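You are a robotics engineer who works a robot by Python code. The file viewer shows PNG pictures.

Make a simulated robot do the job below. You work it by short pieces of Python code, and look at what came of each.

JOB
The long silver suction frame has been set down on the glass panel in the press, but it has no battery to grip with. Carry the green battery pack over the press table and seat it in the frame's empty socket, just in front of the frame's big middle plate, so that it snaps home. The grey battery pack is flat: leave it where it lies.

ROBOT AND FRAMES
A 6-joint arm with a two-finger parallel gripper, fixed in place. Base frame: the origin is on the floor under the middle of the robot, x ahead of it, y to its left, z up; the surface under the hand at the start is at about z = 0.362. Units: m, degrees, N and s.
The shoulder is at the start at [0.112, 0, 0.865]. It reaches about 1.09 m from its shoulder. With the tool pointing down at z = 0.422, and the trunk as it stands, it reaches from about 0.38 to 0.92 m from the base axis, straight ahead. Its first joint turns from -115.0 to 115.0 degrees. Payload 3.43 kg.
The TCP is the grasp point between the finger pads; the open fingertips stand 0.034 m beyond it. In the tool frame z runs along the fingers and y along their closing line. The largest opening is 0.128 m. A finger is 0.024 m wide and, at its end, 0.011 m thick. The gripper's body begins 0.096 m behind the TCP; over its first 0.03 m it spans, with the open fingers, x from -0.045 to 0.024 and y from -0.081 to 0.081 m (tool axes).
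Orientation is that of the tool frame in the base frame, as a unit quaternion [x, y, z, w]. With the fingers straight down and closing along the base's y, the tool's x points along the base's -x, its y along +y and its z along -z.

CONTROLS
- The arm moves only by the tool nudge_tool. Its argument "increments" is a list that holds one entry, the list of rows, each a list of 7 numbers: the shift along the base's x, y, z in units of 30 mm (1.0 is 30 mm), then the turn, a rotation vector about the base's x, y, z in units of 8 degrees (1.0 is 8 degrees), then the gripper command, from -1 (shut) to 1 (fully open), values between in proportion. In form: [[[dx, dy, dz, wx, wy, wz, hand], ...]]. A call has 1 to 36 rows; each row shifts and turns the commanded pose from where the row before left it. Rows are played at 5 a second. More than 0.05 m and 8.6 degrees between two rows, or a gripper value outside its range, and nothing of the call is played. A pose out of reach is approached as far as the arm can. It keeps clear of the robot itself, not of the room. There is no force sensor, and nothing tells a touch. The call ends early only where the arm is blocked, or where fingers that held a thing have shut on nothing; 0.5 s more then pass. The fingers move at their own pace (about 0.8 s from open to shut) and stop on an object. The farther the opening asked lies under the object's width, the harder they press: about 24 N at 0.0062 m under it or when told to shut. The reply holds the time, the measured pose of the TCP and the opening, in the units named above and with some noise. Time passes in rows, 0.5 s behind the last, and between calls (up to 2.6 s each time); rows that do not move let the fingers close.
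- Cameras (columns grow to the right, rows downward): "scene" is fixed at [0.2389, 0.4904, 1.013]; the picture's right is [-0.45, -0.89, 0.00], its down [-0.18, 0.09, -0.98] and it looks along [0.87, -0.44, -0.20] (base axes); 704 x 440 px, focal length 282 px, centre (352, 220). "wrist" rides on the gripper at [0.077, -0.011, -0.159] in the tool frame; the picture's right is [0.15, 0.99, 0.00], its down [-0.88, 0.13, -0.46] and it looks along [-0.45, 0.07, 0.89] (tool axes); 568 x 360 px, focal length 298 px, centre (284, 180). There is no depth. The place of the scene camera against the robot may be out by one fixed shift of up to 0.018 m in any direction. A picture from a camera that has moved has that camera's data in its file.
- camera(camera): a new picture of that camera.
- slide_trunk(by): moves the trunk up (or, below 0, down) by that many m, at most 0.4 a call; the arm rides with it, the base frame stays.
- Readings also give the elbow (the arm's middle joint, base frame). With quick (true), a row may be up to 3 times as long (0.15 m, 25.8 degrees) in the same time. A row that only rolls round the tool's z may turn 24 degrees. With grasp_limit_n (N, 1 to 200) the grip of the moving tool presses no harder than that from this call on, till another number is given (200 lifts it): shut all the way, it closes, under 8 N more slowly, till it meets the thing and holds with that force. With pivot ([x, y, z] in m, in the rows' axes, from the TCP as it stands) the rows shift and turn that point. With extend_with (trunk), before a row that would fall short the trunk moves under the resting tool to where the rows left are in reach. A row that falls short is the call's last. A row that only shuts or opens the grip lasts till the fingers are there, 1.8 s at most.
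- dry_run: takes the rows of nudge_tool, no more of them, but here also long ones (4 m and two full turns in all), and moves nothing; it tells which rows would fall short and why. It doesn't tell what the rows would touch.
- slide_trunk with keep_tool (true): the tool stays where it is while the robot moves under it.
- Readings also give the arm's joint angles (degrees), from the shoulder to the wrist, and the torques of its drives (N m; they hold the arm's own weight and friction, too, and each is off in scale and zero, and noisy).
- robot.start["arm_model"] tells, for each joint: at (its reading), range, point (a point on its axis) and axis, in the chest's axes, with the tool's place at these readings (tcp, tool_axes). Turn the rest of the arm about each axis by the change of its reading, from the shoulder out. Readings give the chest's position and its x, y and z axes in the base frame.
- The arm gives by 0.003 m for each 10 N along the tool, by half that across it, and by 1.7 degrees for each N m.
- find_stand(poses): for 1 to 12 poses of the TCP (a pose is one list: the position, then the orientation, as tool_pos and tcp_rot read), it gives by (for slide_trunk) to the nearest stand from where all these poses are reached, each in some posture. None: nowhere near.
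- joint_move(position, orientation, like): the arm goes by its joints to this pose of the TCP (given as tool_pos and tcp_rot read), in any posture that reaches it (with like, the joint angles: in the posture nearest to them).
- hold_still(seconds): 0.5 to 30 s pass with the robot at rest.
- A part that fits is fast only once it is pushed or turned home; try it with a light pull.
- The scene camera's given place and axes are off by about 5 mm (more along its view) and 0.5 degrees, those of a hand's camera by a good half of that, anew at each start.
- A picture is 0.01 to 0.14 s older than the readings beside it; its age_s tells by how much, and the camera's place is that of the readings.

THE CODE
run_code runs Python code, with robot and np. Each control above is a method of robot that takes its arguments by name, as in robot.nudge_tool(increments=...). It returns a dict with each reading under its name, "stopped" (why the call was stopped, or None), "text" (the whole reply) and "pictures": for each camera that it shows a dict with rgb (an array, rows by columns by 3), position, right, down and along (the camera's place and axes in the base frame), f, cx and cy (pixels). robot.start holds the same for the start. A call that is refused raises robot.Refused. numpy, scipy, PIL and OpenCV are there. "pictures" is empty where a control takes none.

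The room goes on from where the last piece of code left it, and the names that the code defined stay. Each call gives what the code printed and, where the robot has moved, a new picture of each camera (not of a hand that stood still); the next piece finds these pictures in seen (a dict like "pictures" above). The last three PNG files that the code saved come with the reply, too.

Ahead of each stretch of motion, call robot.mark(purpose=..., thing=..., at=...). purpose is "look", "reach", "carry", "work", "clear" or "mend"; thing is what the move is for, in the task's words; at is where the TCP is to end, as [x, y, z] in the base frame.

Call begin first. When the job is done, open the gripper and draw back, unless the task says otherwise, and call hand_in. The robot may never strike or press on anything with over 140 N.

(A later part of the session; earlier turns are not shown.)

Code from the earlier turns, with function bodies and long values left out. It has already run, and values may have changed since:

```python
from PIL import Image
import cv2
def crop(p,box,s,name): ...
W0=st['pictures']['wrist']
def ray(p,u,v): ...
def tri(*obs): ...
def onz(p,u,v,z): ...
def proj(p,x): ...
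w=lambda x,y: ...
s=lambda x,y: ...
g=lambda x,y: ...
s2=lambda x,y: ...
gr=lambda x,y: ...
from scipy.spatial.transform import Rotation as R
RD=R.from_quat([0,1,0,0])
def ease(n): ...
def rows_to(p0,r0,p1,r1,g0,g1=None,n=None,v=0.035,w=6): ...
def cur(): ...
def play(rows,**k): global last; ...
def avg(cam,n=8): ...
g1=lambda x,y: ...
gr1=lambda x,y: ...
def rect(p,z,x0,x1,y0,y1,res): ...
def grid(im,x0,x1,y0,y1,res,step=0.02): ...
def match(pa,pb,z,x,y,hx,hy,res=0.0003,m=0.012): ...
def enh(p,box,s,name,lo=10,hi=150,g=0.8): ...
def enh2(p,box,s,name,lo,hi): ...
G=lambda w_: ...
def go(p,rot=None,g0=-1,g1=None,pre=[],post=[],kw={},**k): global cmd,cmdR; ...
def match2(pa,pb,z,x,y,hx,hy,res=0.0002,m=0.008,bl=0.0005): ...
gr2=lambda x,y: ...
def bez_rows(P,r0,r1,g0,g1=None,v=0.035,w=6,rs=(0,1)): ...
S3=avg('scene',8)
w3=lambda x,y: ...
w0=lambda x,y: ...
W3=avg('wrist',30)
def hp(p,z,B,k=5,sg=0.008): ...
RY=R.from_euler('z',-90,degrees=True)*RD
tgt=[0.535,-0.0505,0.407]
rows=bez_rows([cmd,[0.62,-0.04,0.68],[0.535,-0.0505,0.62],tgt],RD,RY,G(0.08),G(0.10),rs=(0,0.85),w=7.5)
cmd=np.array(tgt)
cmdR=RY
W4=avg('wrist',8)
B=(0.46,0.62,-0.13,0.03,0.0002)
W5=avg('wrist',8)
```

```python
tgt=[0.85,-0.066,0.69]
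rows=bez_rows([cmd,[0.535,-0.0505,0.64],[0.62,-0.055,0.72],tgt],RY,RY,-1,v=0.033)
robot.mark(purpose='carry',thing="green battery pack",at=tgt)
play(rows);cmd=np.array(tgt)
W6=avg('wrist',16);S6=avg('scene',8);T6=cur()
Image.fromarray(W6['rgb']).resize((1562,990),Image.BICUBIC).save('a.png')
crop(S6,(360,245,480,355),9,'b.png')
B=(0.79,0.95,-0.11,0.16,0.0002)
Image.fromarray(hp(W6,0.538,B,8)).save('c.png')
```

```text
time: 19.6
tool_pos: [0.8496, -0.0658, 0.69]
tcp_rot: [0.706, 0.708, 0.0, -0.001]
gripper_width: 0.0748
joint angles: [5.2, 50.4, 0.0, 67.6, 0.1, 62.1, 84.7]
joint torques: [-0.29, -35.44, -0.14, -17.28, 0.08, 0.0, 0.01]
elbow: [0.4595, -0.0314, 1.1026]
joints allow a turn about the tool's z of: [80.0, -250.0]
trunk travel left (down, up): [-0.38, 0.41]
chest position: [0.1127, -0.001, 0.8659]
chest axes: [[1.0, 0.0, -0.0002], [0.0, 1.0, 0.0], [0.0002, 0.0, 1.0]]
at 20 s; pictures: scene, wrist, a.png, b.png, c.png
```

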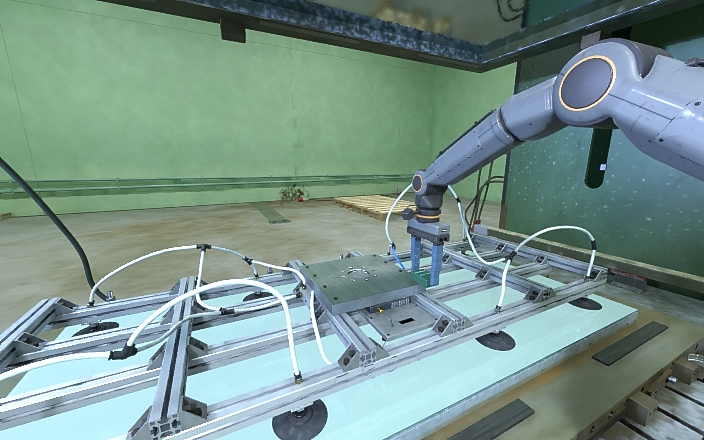

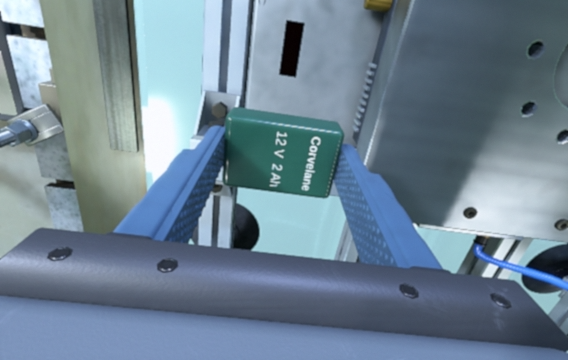

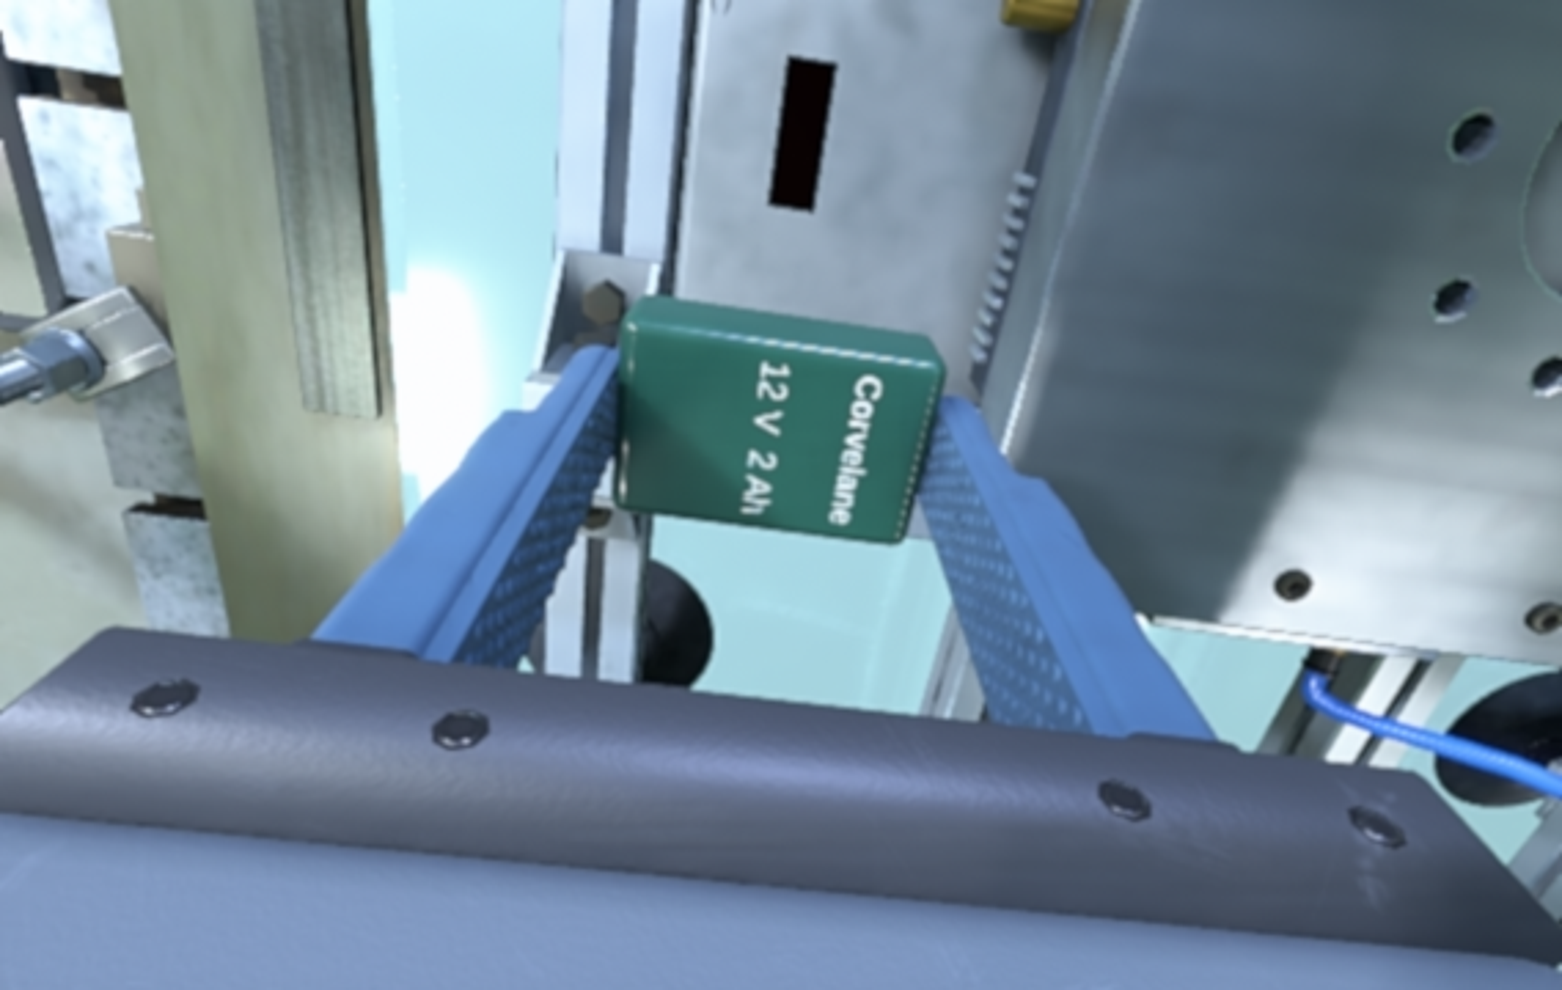

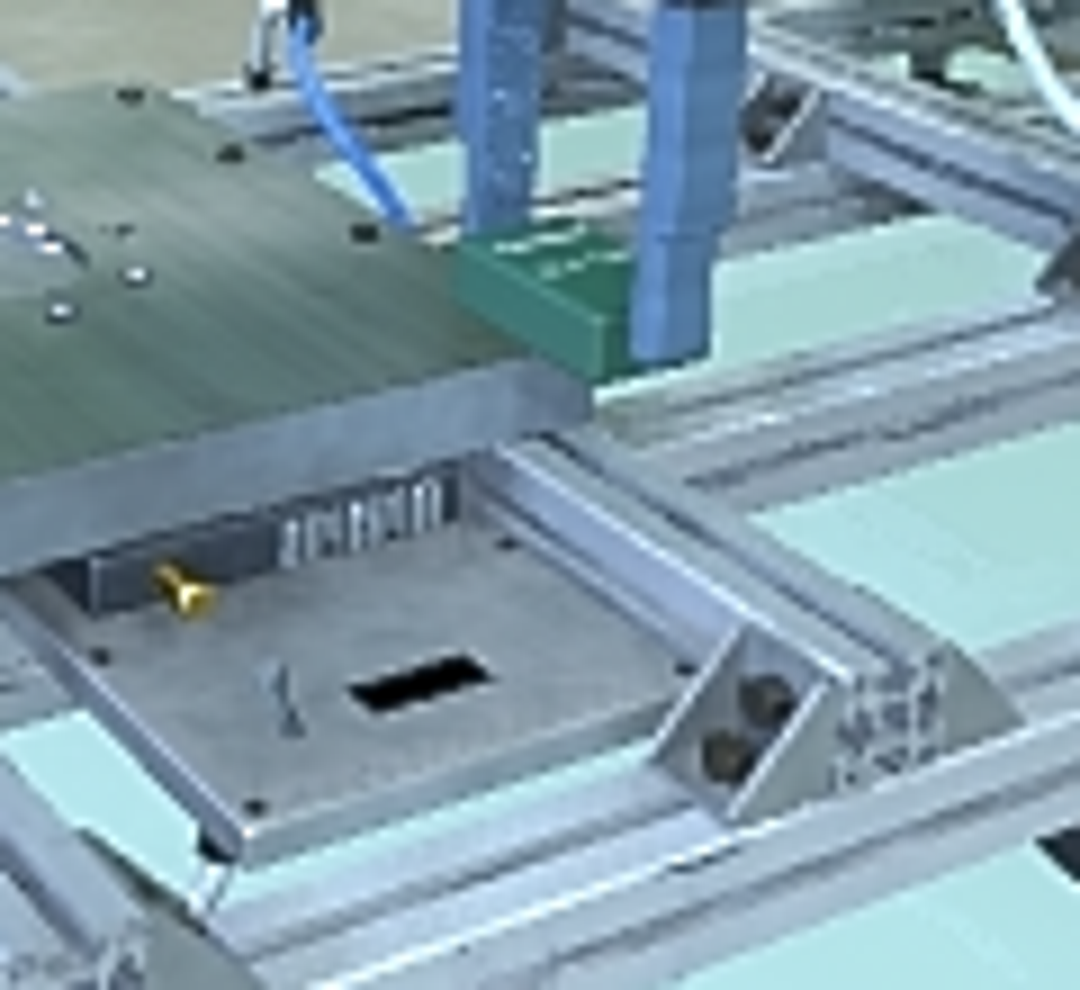

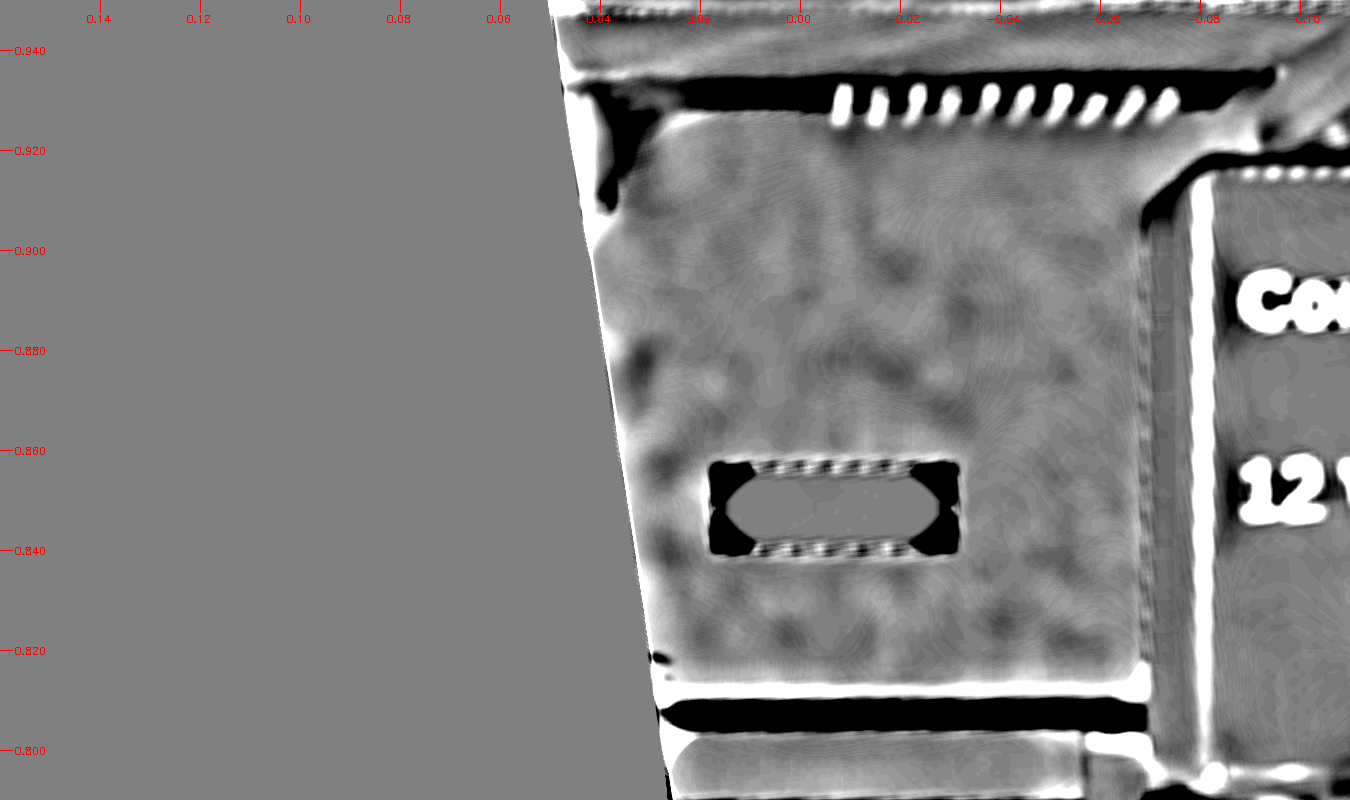

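```python
import io,contextlib
log=[]
def packshift(p,ref=None):
    ref=W6 if ref is None else ref
    a=cv2.cvtColor(ref['rgb'],cv2.COLOR_RGB2GRAY).astype(np.float32)[125:196,266:326]
    b=cv2.cvtColor(np.asarray(p['rgb']),cv2.COLOR_RGB2GRAY).astype(np.float32)
    a=a-cv2.GaussianBlur(a,(0,0),3);b=b-cv2.GaussianBlur(b,(0,0),3)
    c=cv2.matchTemplate(b,a,cv2.TM_CCOEFF_NORMED);i,j=np.unravel_index(c.argmax(),c.shape)
    M=np.array([[1,0,j],[0,1,i]],np.float32)
    try:
        cc,M=cv2.findTransformECC(a,b,M,cv2.MOTION_AFFINE,(3,60,1e-5),None,1)
    except Exception: return None
    d=M@np.array([30,35,1])-np.array([296,160])
    return [round(float(x),3) for x in (d[0],d[1],M[0,0],M[1,1],M[0,1])]
def q(p,rot=None,g0=-1,**k):
    with contextlib.redirect_stdout(io.StringIO()): r=go(p,rot,g0=g0,**k)
    W=avg('wrist',3);log.append((np.array(p),r,W))
    print(np.round(p,4),'dev',((np.array(r['tool_pos'])-p)*1000).round(1),'rot',(R.from_quat(r['tcp_rot'])*cmdR.inv()).as_rotvec(degrees=True).round(1),'tq',r['joint torques'],r['gripper_width'],packshift(W),r['stopped'])
    return r
robot.mark(purpose='carry',thing="green battery pack",at=[0.852,-0.064,0.582])
r=q([0.852,-0.064,0.608],v=0.02);t0=r['joint torques'][1]
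for z in (0.601,0.594,0.587,0.582):
    r=q([0.852,-0.064,z],n=2)
    if r['joint torques'][1]-t0>4 or r['stopped']:break
```

```text
[ 0.852 -0.064  0.608] dev [ 0.1  0.1 -2. ] rot [0.1 0.1 0.2] tq [-0.43, -37.19, -0.32, -16.62, -0.02, -0.14, 0.07] 0.0748 [-0.03, 0.094, 0.999, 1.006, -0.0] None
[ 0.852 -0.064  0.601] dev [-0.8  0.5 -0.1] rot [0.1 0.1 0.2] tq [-0.67, -37.73, -0.12, -16.17, -0.06, -0.15, 0.11] 0.0748 [-0.005, -0.003, 0.999, 1.0, 0.001] None
[ 0.852 -0.064  0.594] dev [-0.5  0.1 -0.1] rot [0.1 0.1 0.2] tq [-0.26, -37.79, -0.08, -15.88, 0.0, -0.16, 0.05] 0.0748 [-0.008, -0.014, 0.999, 0.999, 0.001] None
[ 0.852 -0.064  0.587] dev [ 0.7 -1.1 -0.4] rot [0.1 0.1 0.2] tq [-0.54, -37.82, -0.11, -15.82, 0.0, -0.15, 0.07] 0.0748 [-0.004, -0.05, 1.0, 0.997, 0.002] None
[ 0.852 -0.064  0.582] dev [-2.1  0.1 -0.6] rot [0.1 0.1 0.2] tq [-0.37, -37.05, -0.19, -16.51, -0.05, -0.05, 0.05] 0.0748 [0.004, -0.067, 1.0, 0.996, 0.002] None
at 24 s; pictures: scene, wrist
```

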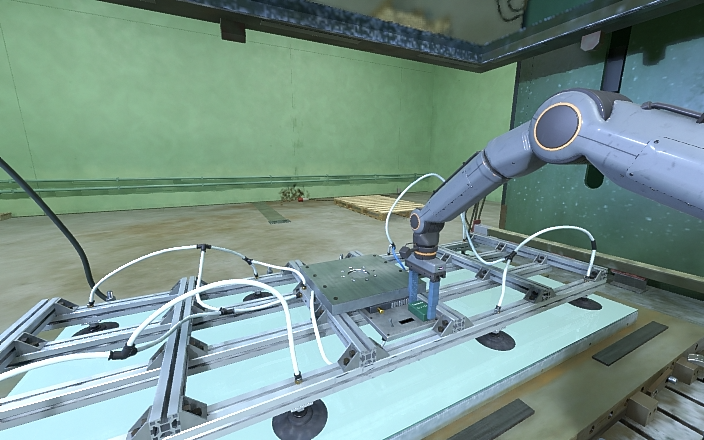

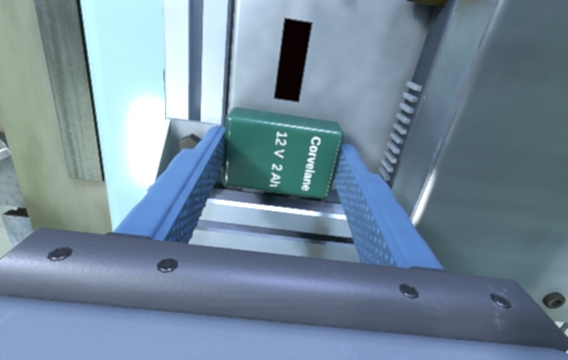

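```python
robot.mark(purpose='work',thing="green battery pack",at=[0.852,-0.064,0.572])
for z in (0.578,0.574,0.570,0.566):
    r=q([0.852,-0.064,z],n=2)
    if r['joint torques'][1]+37.8>12 or r['stopped']:break
crop(avg('scene',6),(375,280,455,345),12,'a.png')
crop(log[-1][2],(170,0,430,240),4,'b.png')
```

```text
[ 0.852 -0.064  0.578] dev [-2.4 -0.5 -1.1] rot [0.1 0.1 0.2] tq [-0.45, -37.61, -0.37, -15.91, 0.02, -0.16, 0.02] 0.0748 [-0.001, -0.058, 0.999, 0.996, 0.002] None
[ 0.852 -0.064  0.574] dev [-1.1  0.5  0.6] rot [0.2 0.2 0.2] tq [-0.18, -35.48, -0.15, -14.99, 0.06, -0.4, 0.06] 0.0748 [-0.003, -0.059, 0.999, 0.996, 0.002] None
[ 0.852 -0.064  0.57 ] dev [-1.1 -0.8  5.2] rot [0.2 0.2 0.1] tq [-0.61, -28.55, -0.2, -11.83, -0.07, -0.95, 0.11] 0.0748 [-0.019, -0.059, 1.0, 0.997, 0.002] None
[ 0.852 -0.064  0.566] dev [-1.  -0.9  9.1] rot [0.2 0.2 0.1] tq [-0.48, -22.8, -0.27, -9.41, -0.03, -1.93, 0.06] 0.0748 [-0.035, -0.06, 1.0, 0.996, 0.002] None
at 27 s; pictures: scene, wrist, a.png, b.png
```

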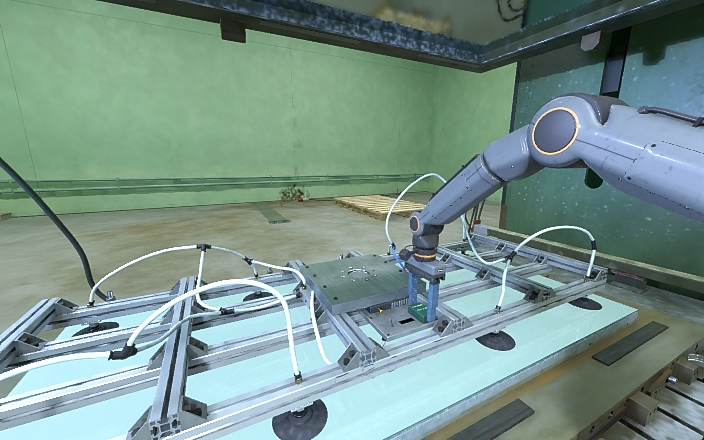

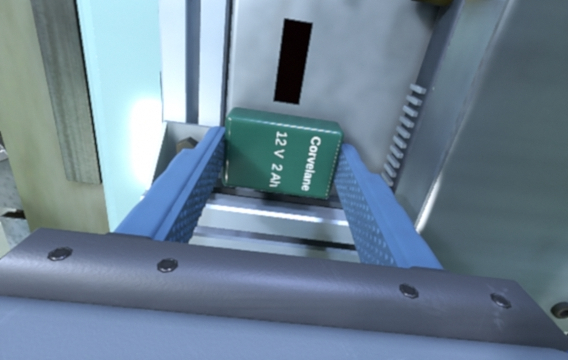

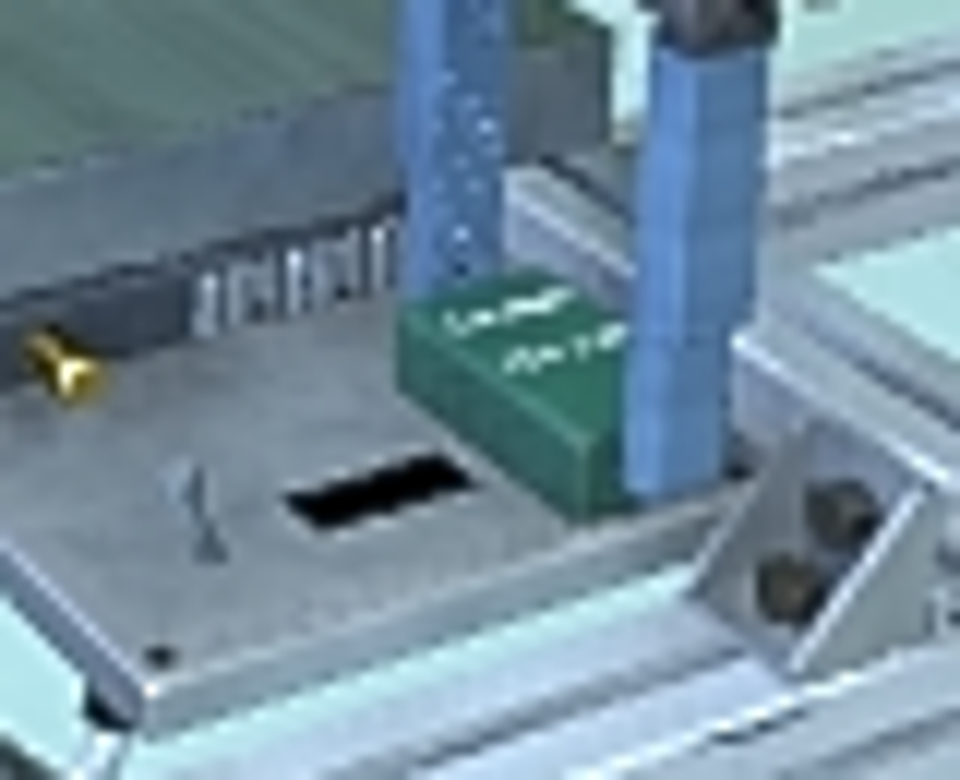

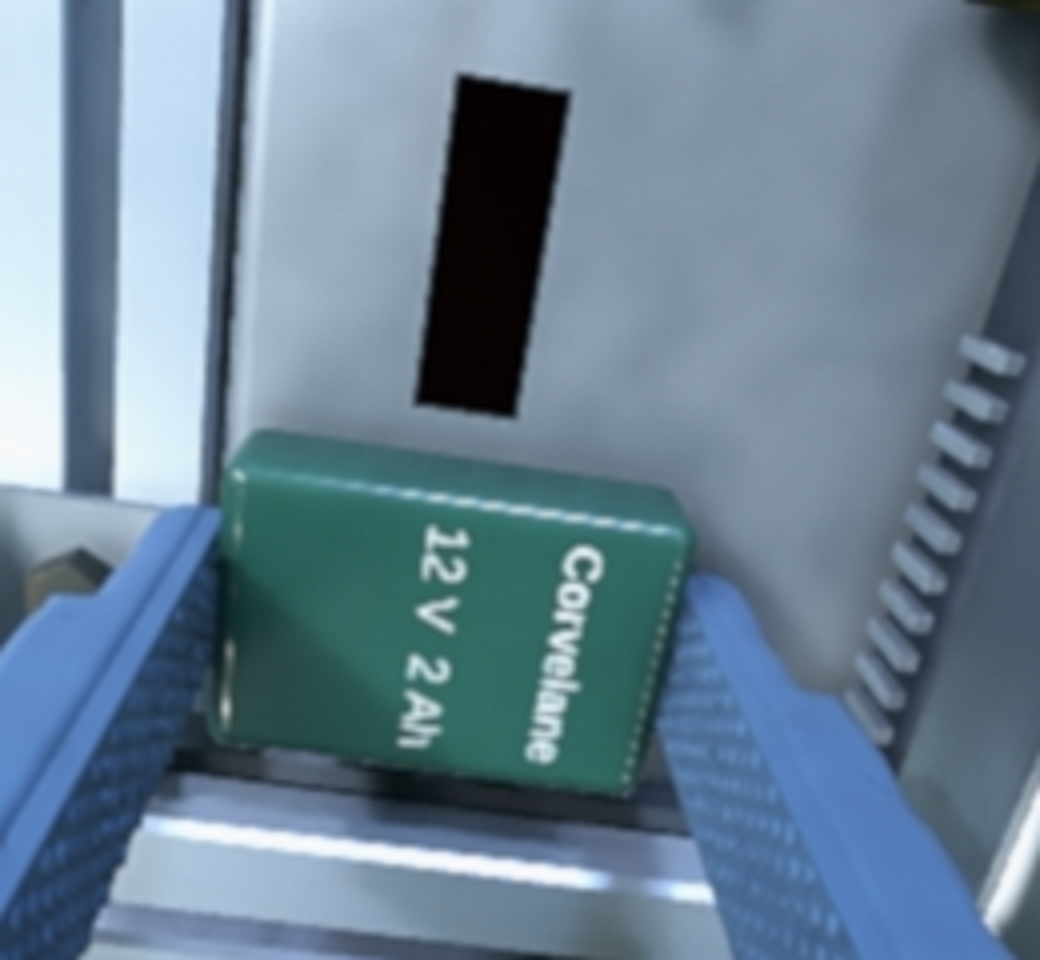

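```python
W7=avg('wrist',12)
def patch(p,thr=55):
    g_=cv2.resize(np.asarray(p['rgb'])[:,:,1],None,fx=8,fy=8,interpolation=cv2.INTER_LINEAR)
    c0=proj(p,[0.847,-0.0085,0.533])*8
    n,lab=cv2.connectedComponents((g_<thr).astype(np.uint8));l=lab[int(c0[1]),int(c0[0])]
    cn=max(cv2.findContours((lab==l).astype(np.uint8),cv2.RETR_EXTERNAL,cv2.CHAIN_APPROX_NONE)[0],key=len)[:,0,:]
    return (cn+.5)/8
def patchz(p,z):
    pts=np.array([onz(p,u,v,z)[:2] for u,v in patch(p,90)[::3]])*1000
    m=cv2.moments(pts.astype(np.float32))
    return np.round([m['m10']/m['m00'],m['m01']/m['m00'],(12*m['mu20']/m['m00'])**.5,(12*m['mu02']/m['m00'])**.5],2)
for z in (0.525,0.53,0.535,0.54):
    print(z,[patchz(p,z) for p in (W3,W6,log[0][2],log[4][2],W7)])
print('bolt',tri(w3(548,148),(W6,602/2.75,300/2.75)))
print('bracket toe corners',tri(w3(612,85),(W6,562/2.75,250/2.75)),tri(w3(606,222),(W6,662/2.75,262/2.75)))
crop(W7,(120,70,300,230),6,'a.png')
B=(0.73,0.95,-0.13,0.05,0.0002)
Image.fromarray(grid(rect(W7,0.541,*B),*B)).save('b.png')
```

```text
0.525 [array([850.78,  -9.77,  17.43,  50.19]), array([848.88,  -7.28,  16.78,  49.45]), array([848.62,  -6.85,  17.5 ,  50.54]), array([847.82,  -6.52,  17.94,  51.2 ]), array([847.46,  -6.93,  17.65,  50.73])]
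0.53 [array([848.94,  -9.87,  17.1 ,  49.23]), array([848.73,  -7.01,  16.52,  48.71]), array([848.47,  -6.44,  17.13,  49.48]), array([847.63,  -6.07,  17.53,  50.03]), array([847.27,  -6.45,  17.23,  49.52])]
0.535 [array([847.09,  -9.98,  16.77,  48.29]), array([848.57,  -6.73,  16.26,  47.93]), array([848.32,  -6.03,  16.76,  48.43]), array([847.43,  -5.6 ,  17.11,  48.84]), array([847.08,  -5.98,  16.8 ,  48.3 ])]
0.54 [array([845.25, -10.08,  16.44,  47.33]), array([848.41,  -6.46,  16.01,  47.18]), array([848.16,  -5.62,  16.4 ,  47.38]), array([847.24,  -5.14,  16.7 ,  47.67]), array([846.9 ,  -5.5 ,  16.38,  47.09])]
bolt (array([ 0.7802, -0.08  ,  0.5226]), [0.0018, 0.0018])
bracket toe corners (array([ 0.7609, -0.0651,  0.5095]), [0.0011, 0.0011]) (array([ 0.8012, -0.0643,  0.5097]), [0.0017, 0.0017])
at 27 s; pictures: a.png, b.png
```

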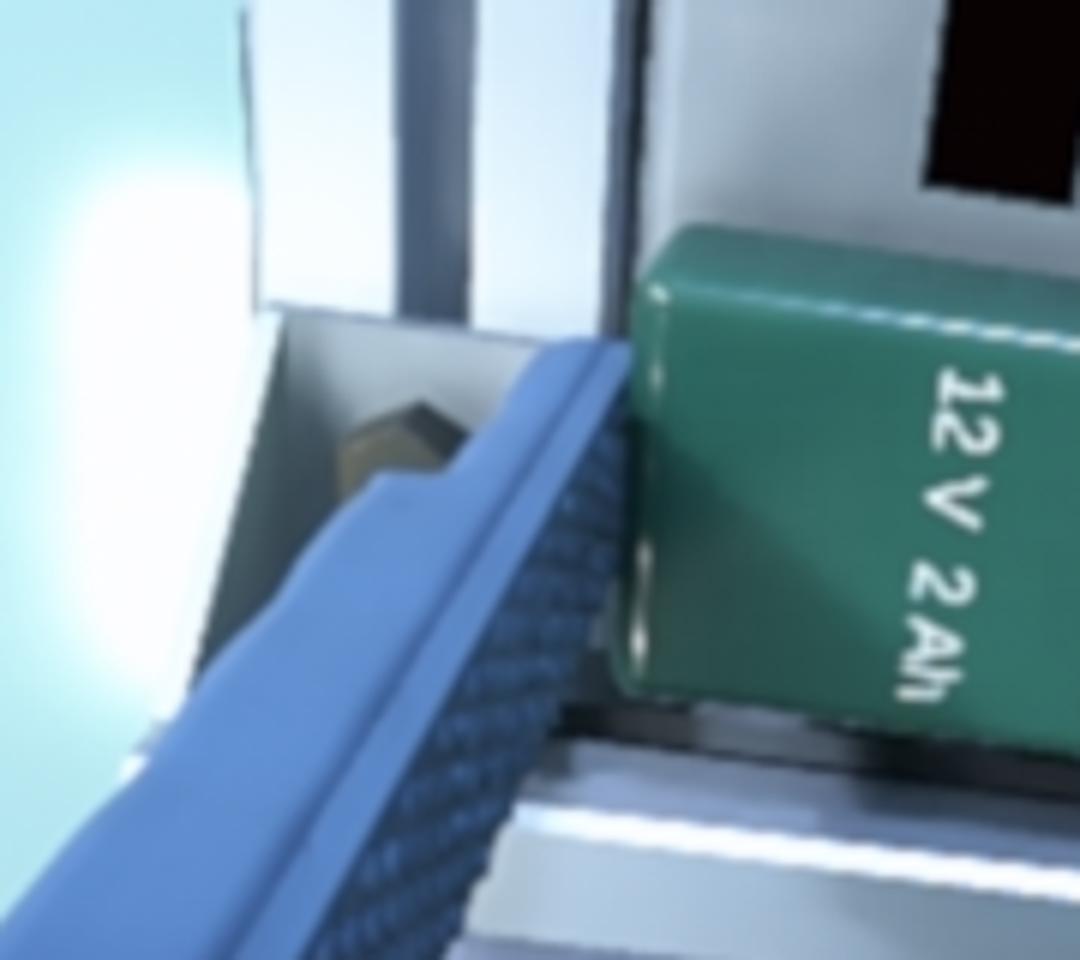

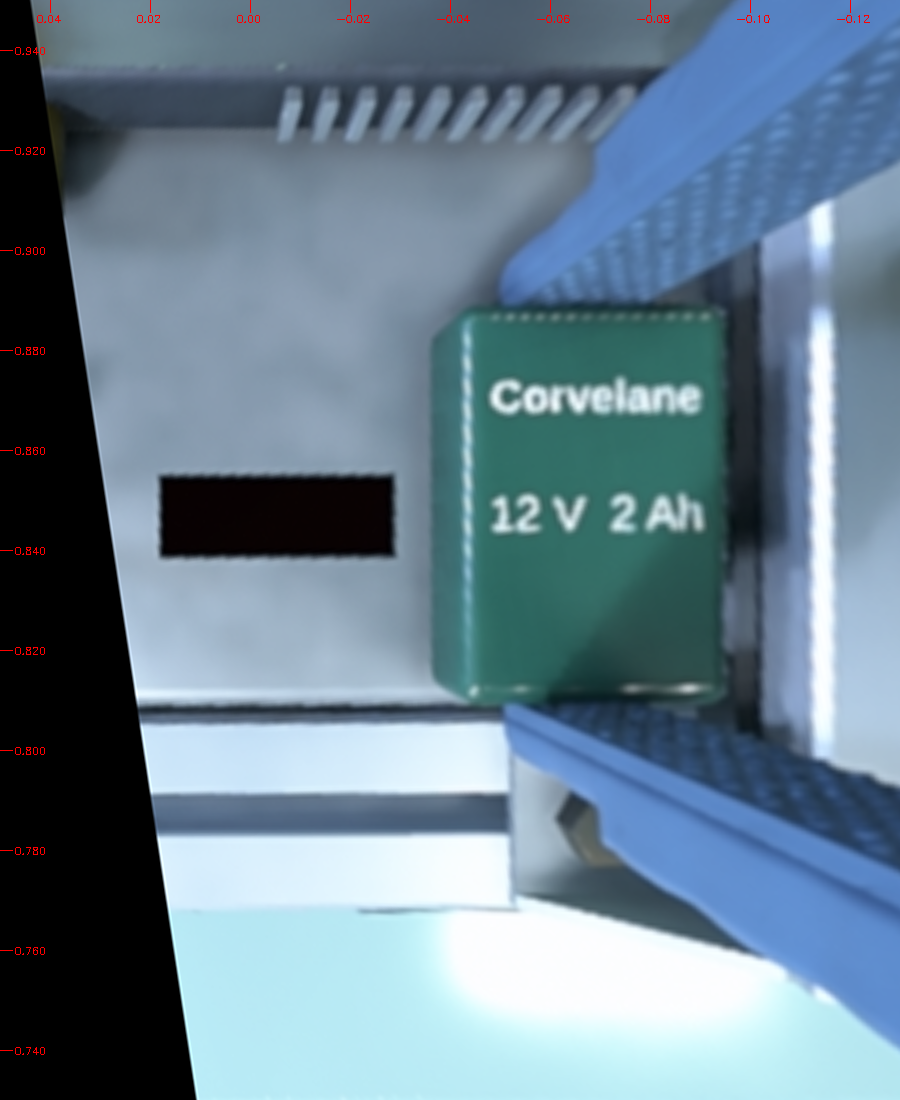

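```python
robot.mark(purpose='work',thing="green battery pack",at=[0.852,-0.064,0.578])
r=q([0.852,-0.064,0.578],n=3)
print(patchz(log[-1][2],0.531),log[-1][2]['position'])
def parea(p):
    m=cv2.moments(patch(p,70).astype(np.float32));return np.round([m['m10']/m['m00'],m['m01']/m['m00'],m['m00']],2)
for l in log[3:]:print(l[0],parea(l[2]))
```

```text
[ 0.852 -0.064  0.578] dev [-0.3 -0.8 -1.5] rot [0.2 0.  0.2] tq [-0.61, -37.02, -0.08, -16.17, -0.04, 0.02, 0.1] 0.0748 [-0.004, -0.05, 1.0, 0.997, 0.002] None
[847.5   -7.85  17.26  49.58] [0.8391 0.0119 0.7361]
[ 0.852 -0.064  0.587] [ 291.82   60.62 1943.61]
[ 0.852 -0.064  0.582] [ 292.55   59.69 2056.97]
[ 0.852 -0.064  0.578] [ 293.9    61.28 2132.13]
[ 0.852 -0.064  0.574] [ 294.     61.53 2170.96]
[ 0.852 -0.064  0.57 ] [ 292.62   61.2  2177.78]
[ 0.852 -0.064  0.566] [ 292.52   61.16 2177.61]
[ 0.852 -0.064  0.578] [ 292.49   60.99 2147.  ]
at 28 s; pictures: scene, wrist
```

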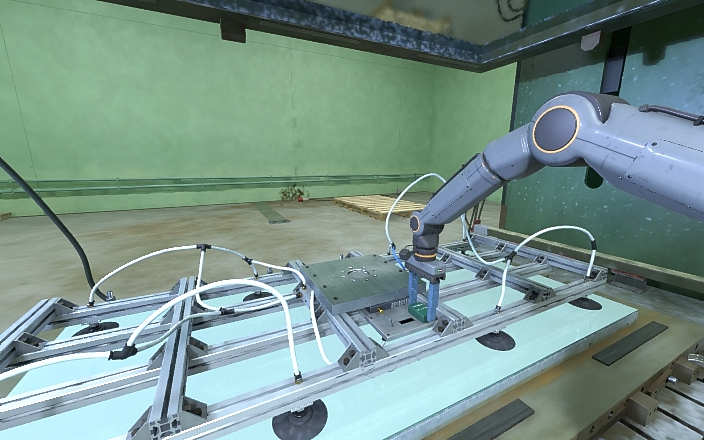

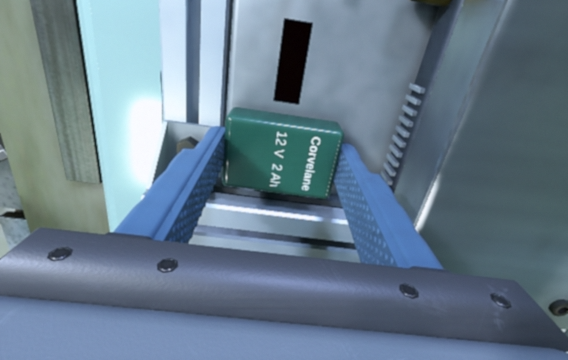

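```python
r=q([0.852,-0.064,0.582],n=2);print(parea(log[-1][2]))
for l in log:print(l[0],patchz(l[2],0.531),parea(l[2]),l[1]['joint angles'])
```

```text
[ 0.852 -0.064  0.582] dev [-0.6  0.1 -0.8] rot [0.2 0.  0.2] tq [-0.3, -37.59, -0.22, -16.44, 0.01, -0.01, 0.06] 0.0748 [0.003, -0.068, 0.999, 0.996, 0.002] None
[ 291.97   60.41 2057.28]
[ 0.852 -0.064  0.608] [848.44  -6.36  17.06  49.27] [ 290.29   57.15 1627.49] [5.0, 56.6, 0.0, 68.0, 0.1, 55.5, 84.8]
[ 0.852 -0.064  0.601] [847.67  -6.52  17.11  49.34] [ 291.56   58.69 1706.76] [5.0, 56.9, 0.0, 68.2, 0.1, 54.9, 84.8]
[ 0.852 -0.064  0.594] [847.93  -7.27  17.21  49.49] [ 291.92   59.82 1825.27] [5.0, 57.5, 0.0, 68.1, 0.1, 54.4, 84.8]
[ 0.852 -0.064  0.587] [848.98  -5.89  17.31  49.6 ] [ 291.82   60.62 1943.61] [5.0, 58.0, 0.0, 68.1, 0.1, 53.9, 84.8]
[ 0.852 -0.064  0.582] [847.59  -5.97  17.45  49.8 ] [ 292.55   59.69 2056.97] [5.0, 58.5, 0.0, 68.0, 0.1, 53.5, 84.8]
[ 0.852 -0.064  0.578] [848.72  -8.02  17.3   49.54] [ 293.9    61.28 2132.13] [5.0, 58.7, 0.0, 68.2, 0.1, 53.1, 84.8]
[ 0.852 -0.064  0.574] [849.23  -7.7   17.35  49.72] [ 294.     61.53 2170.96] [5.0, 59.0, 0.0, 68.0, 0.2, 53.1, 84.7]
[ 0.852 -0.064  0.57 ] [847.24  -6.41  17.22  49.34] [ 292.62   61.2  2177.78] [5.0, 59.3, 0.0, 67.4, 0.2, 53.5, 84.7]
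[ 0.852 -0.064  0.566] [847.23  -6.37  17.21  49.33] [ 292.52   61.16 2177.61] [5.0, 59.4, 0.0, 67.3, 0.2, 53.6, 84.7]
[ 0.852 -0.064  0.578] [847.5   -7.85  17.26  49.58] [ 292.49   60.99 2147.  ] [5.0, 58.9, 0.0, 67.9, 0.1, 53.2, 84.8]
[ 0.852 -0.064  0.582] [847.22  -7.42  17.18  49.31] [ 291.97   60.41 2057.28] [5.0, 58.6, 0.0, 67.9, 0.1, 53.5, 84.8]
at 28 s; pictures: scene, wrist
```

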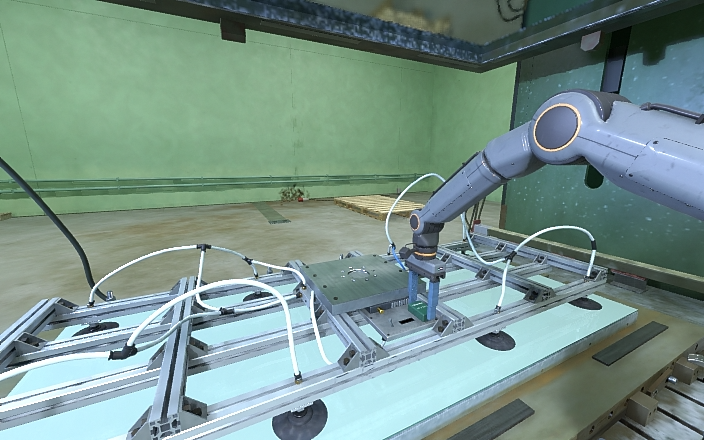

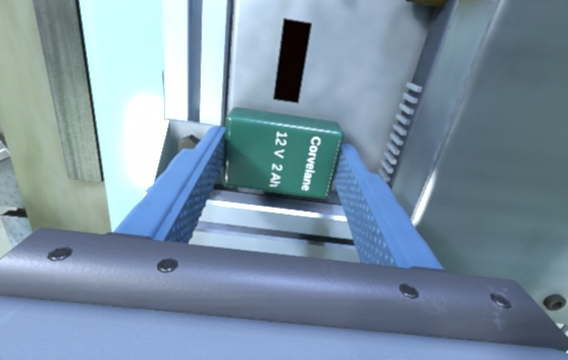

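```python
def hop(x,y,rot=None,zc=0.592,zp=0.566,zu=0.579):
    global cmd,cmdR
    rot=cmdR if rot is None else rot
    tgt=np.array([x,y,zp])
    robot.mark(purpose='work',thing="green battery pack",at=[float(v) for v in tgt])
    top=np.array([x,y,zc])
    pre=bez_rows([cmd,[cmd[0],cmd[1],zc+0.003],top],cmdR,rot,-1,v=0.018,w=7.5)
    cmd=top;cmdR=rot
    r=q(tgt,pre=pre,v=0.009)
    if r['stopped']:return True
    odd=abs(r['tool_pos'][2]-0.575)>0.0025 or r['joint torques'][1]<-29
    if odd: print('ODD');return True
    r=q([x,y,zu],n=3)
    return bool(r['stopped']) or r['joint torques'][1]<-40.5
print(hop(0.866,-0.062))
```

```text
[ 0.866 -0.062  0.566] dev [-1.1 -1.2  8.7] rot [0.2 0.1 0.2] tq [-0.77, -21.73, -0.19, -7.26, 0.21, -1.46, -0.01] 0.0748 [-0.005, -0.008, 1.0, 0.997, 0.002] None
[ 0.866 -0.062  0.579] dev [-0.8  1.4  0.3] rot [0.2 0.  0.2] tq [-0.34, -37.36, -0.28, -16.3, 0.04, -0.04, 0.06] 0.0748 [0.025, -0.004, 1.0, 0.997, 0.002] None
False
at 31 s; pictures: scene, wrist
```

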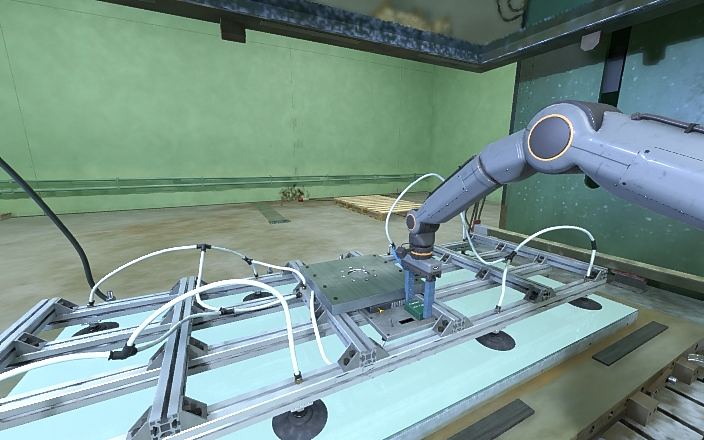

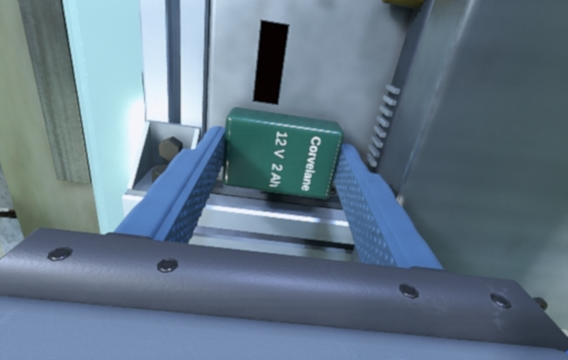

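```python
print(hop(0.849,-0.0075))
crop(avg('scene',6),(365,280,455,345),12,'a.png')
crop(log[-1][2],(130,0,460,240),4,'b.png')
```

```text
[ 0.849  -0.0075  0.566 ] dev [-2.6  0.   8.9] rot [0.2 0.2 0.2] tq [-0.5, -22.67, -0.27, -9.44, 0.05, -2.3, 0.04] 0.0748 [-0.025, 0.094, 1.0, 1.002, 0.001] None
[ 0.849  -0.0075  0.579 ] dev [-1.4  1.  -0.5] rot [0.2 0.  0.2] tq [-0.4, -36.55, -0.17, -15.69, -0.02, -0.05, 0.08] 0.0748 [0.006, 0.098, 1.0, 1.002, 0.001] None
False
at 34 s; pictures: scene, wrist, a.png, b.png
```

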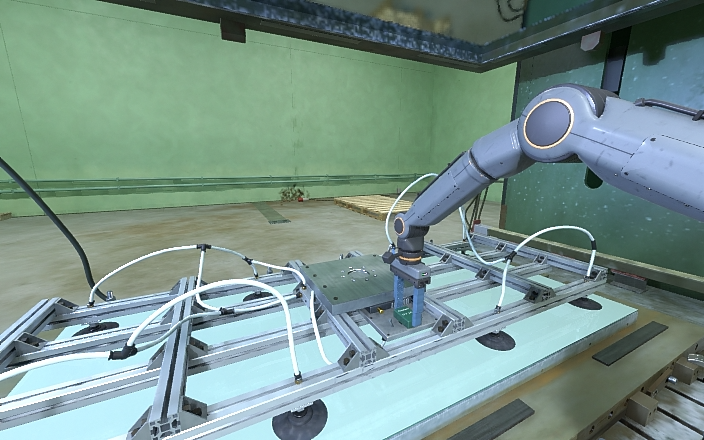

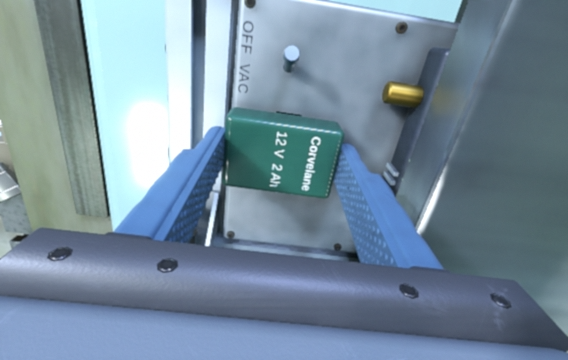

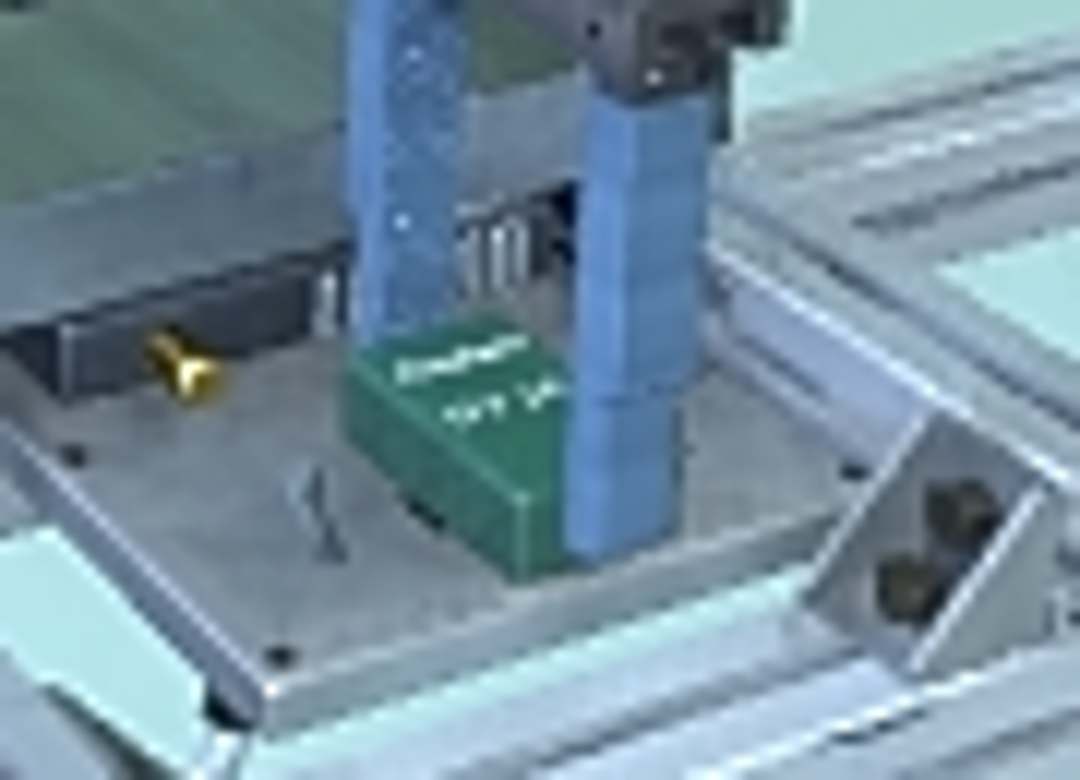

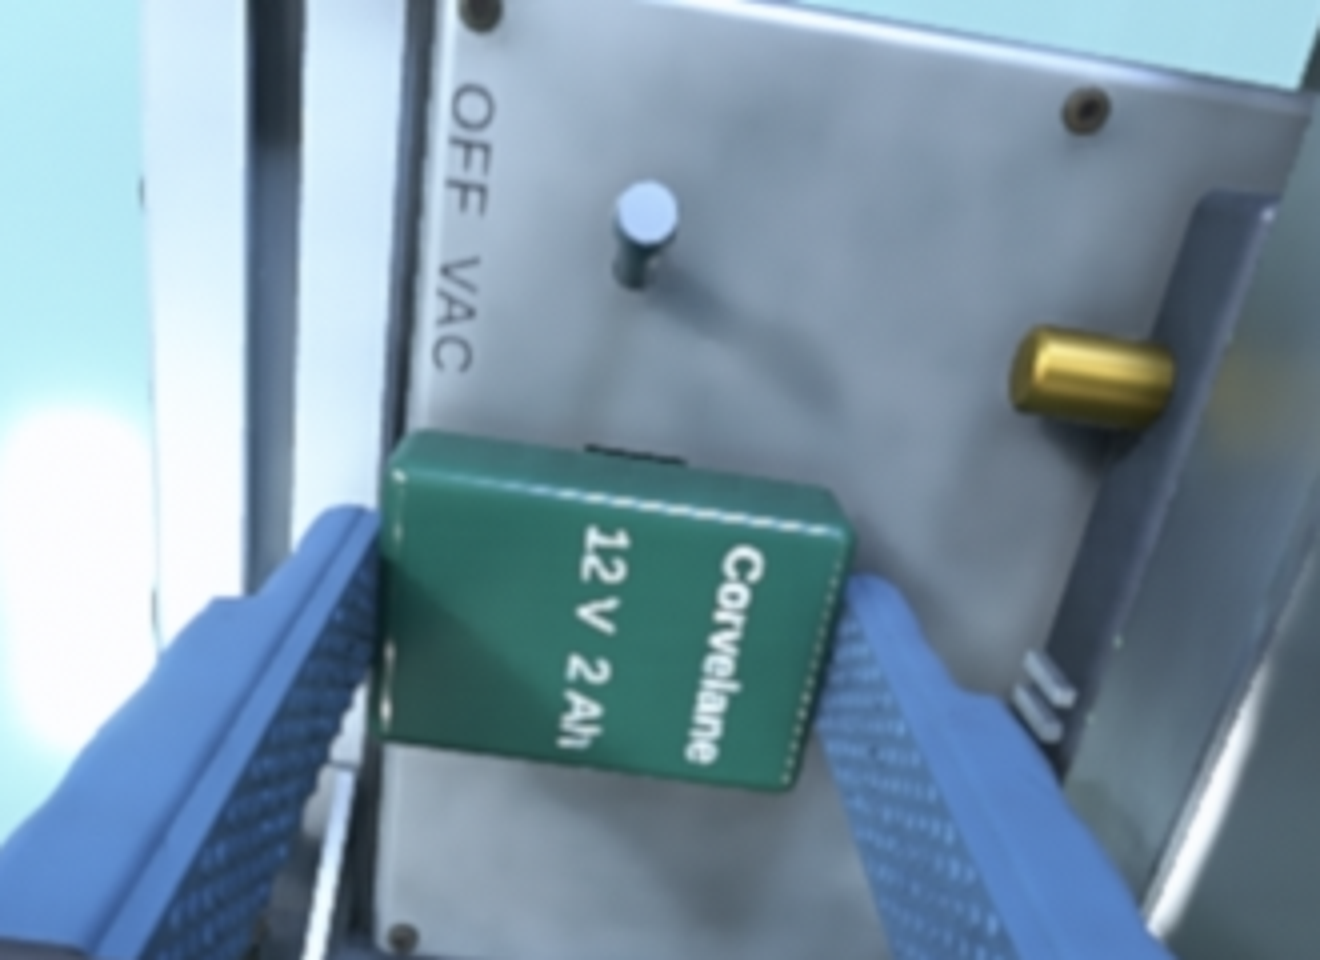

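```python
tgt=np.array([0.858,0.119,0.615])
robot.mark(purpose='carry',thing="green battery pack",at=[0.858,0.119,0.575])
rows=bez_rows([cmd,[0.85,-0.0075,0.66],[0.858,0.09,0.665],tgt],RY,RY,-1,v=0.025)
play(rows);cmd=tgt
W8=avg('wrist',8)
Image.fromarray(W8['rgb']).resize((1420,900),Image.BICUBIC).save('b.png')
crop(avg('scene',6),(330,270,450,380),9,'a.png')
```

```text
time: 36.3
tool_pos: [0.8574, 0.1188, 0.6143]
tcp_rot: [0.706, 0.708, 0.001, -0.001]
gripper_width: 0.0748
joint angles: [-9.0, 57.7, 0.0, 64.5, 0.1, 57.8, 98.8]
joint torques: [-0.84, -37.79, -0.28, -15.97, 0.09, -0.16, 0.06]
elbow: [0.4852, 0.0574, 1.0528]
joints allow a turn about the tool's z of: [70.0, -270.0]
trunk travel left (down, up): [-0.38, 0.41]
chest position: [0.112, -0.0004, 0.8644]
chest axes: [[1.0, 0.0, -0.0002], [0.0, 1.0, 0.0], [0.0002, 0.0, 1.0]]
at 36 s; pictures: scene, wrist, b.png, a.png
```

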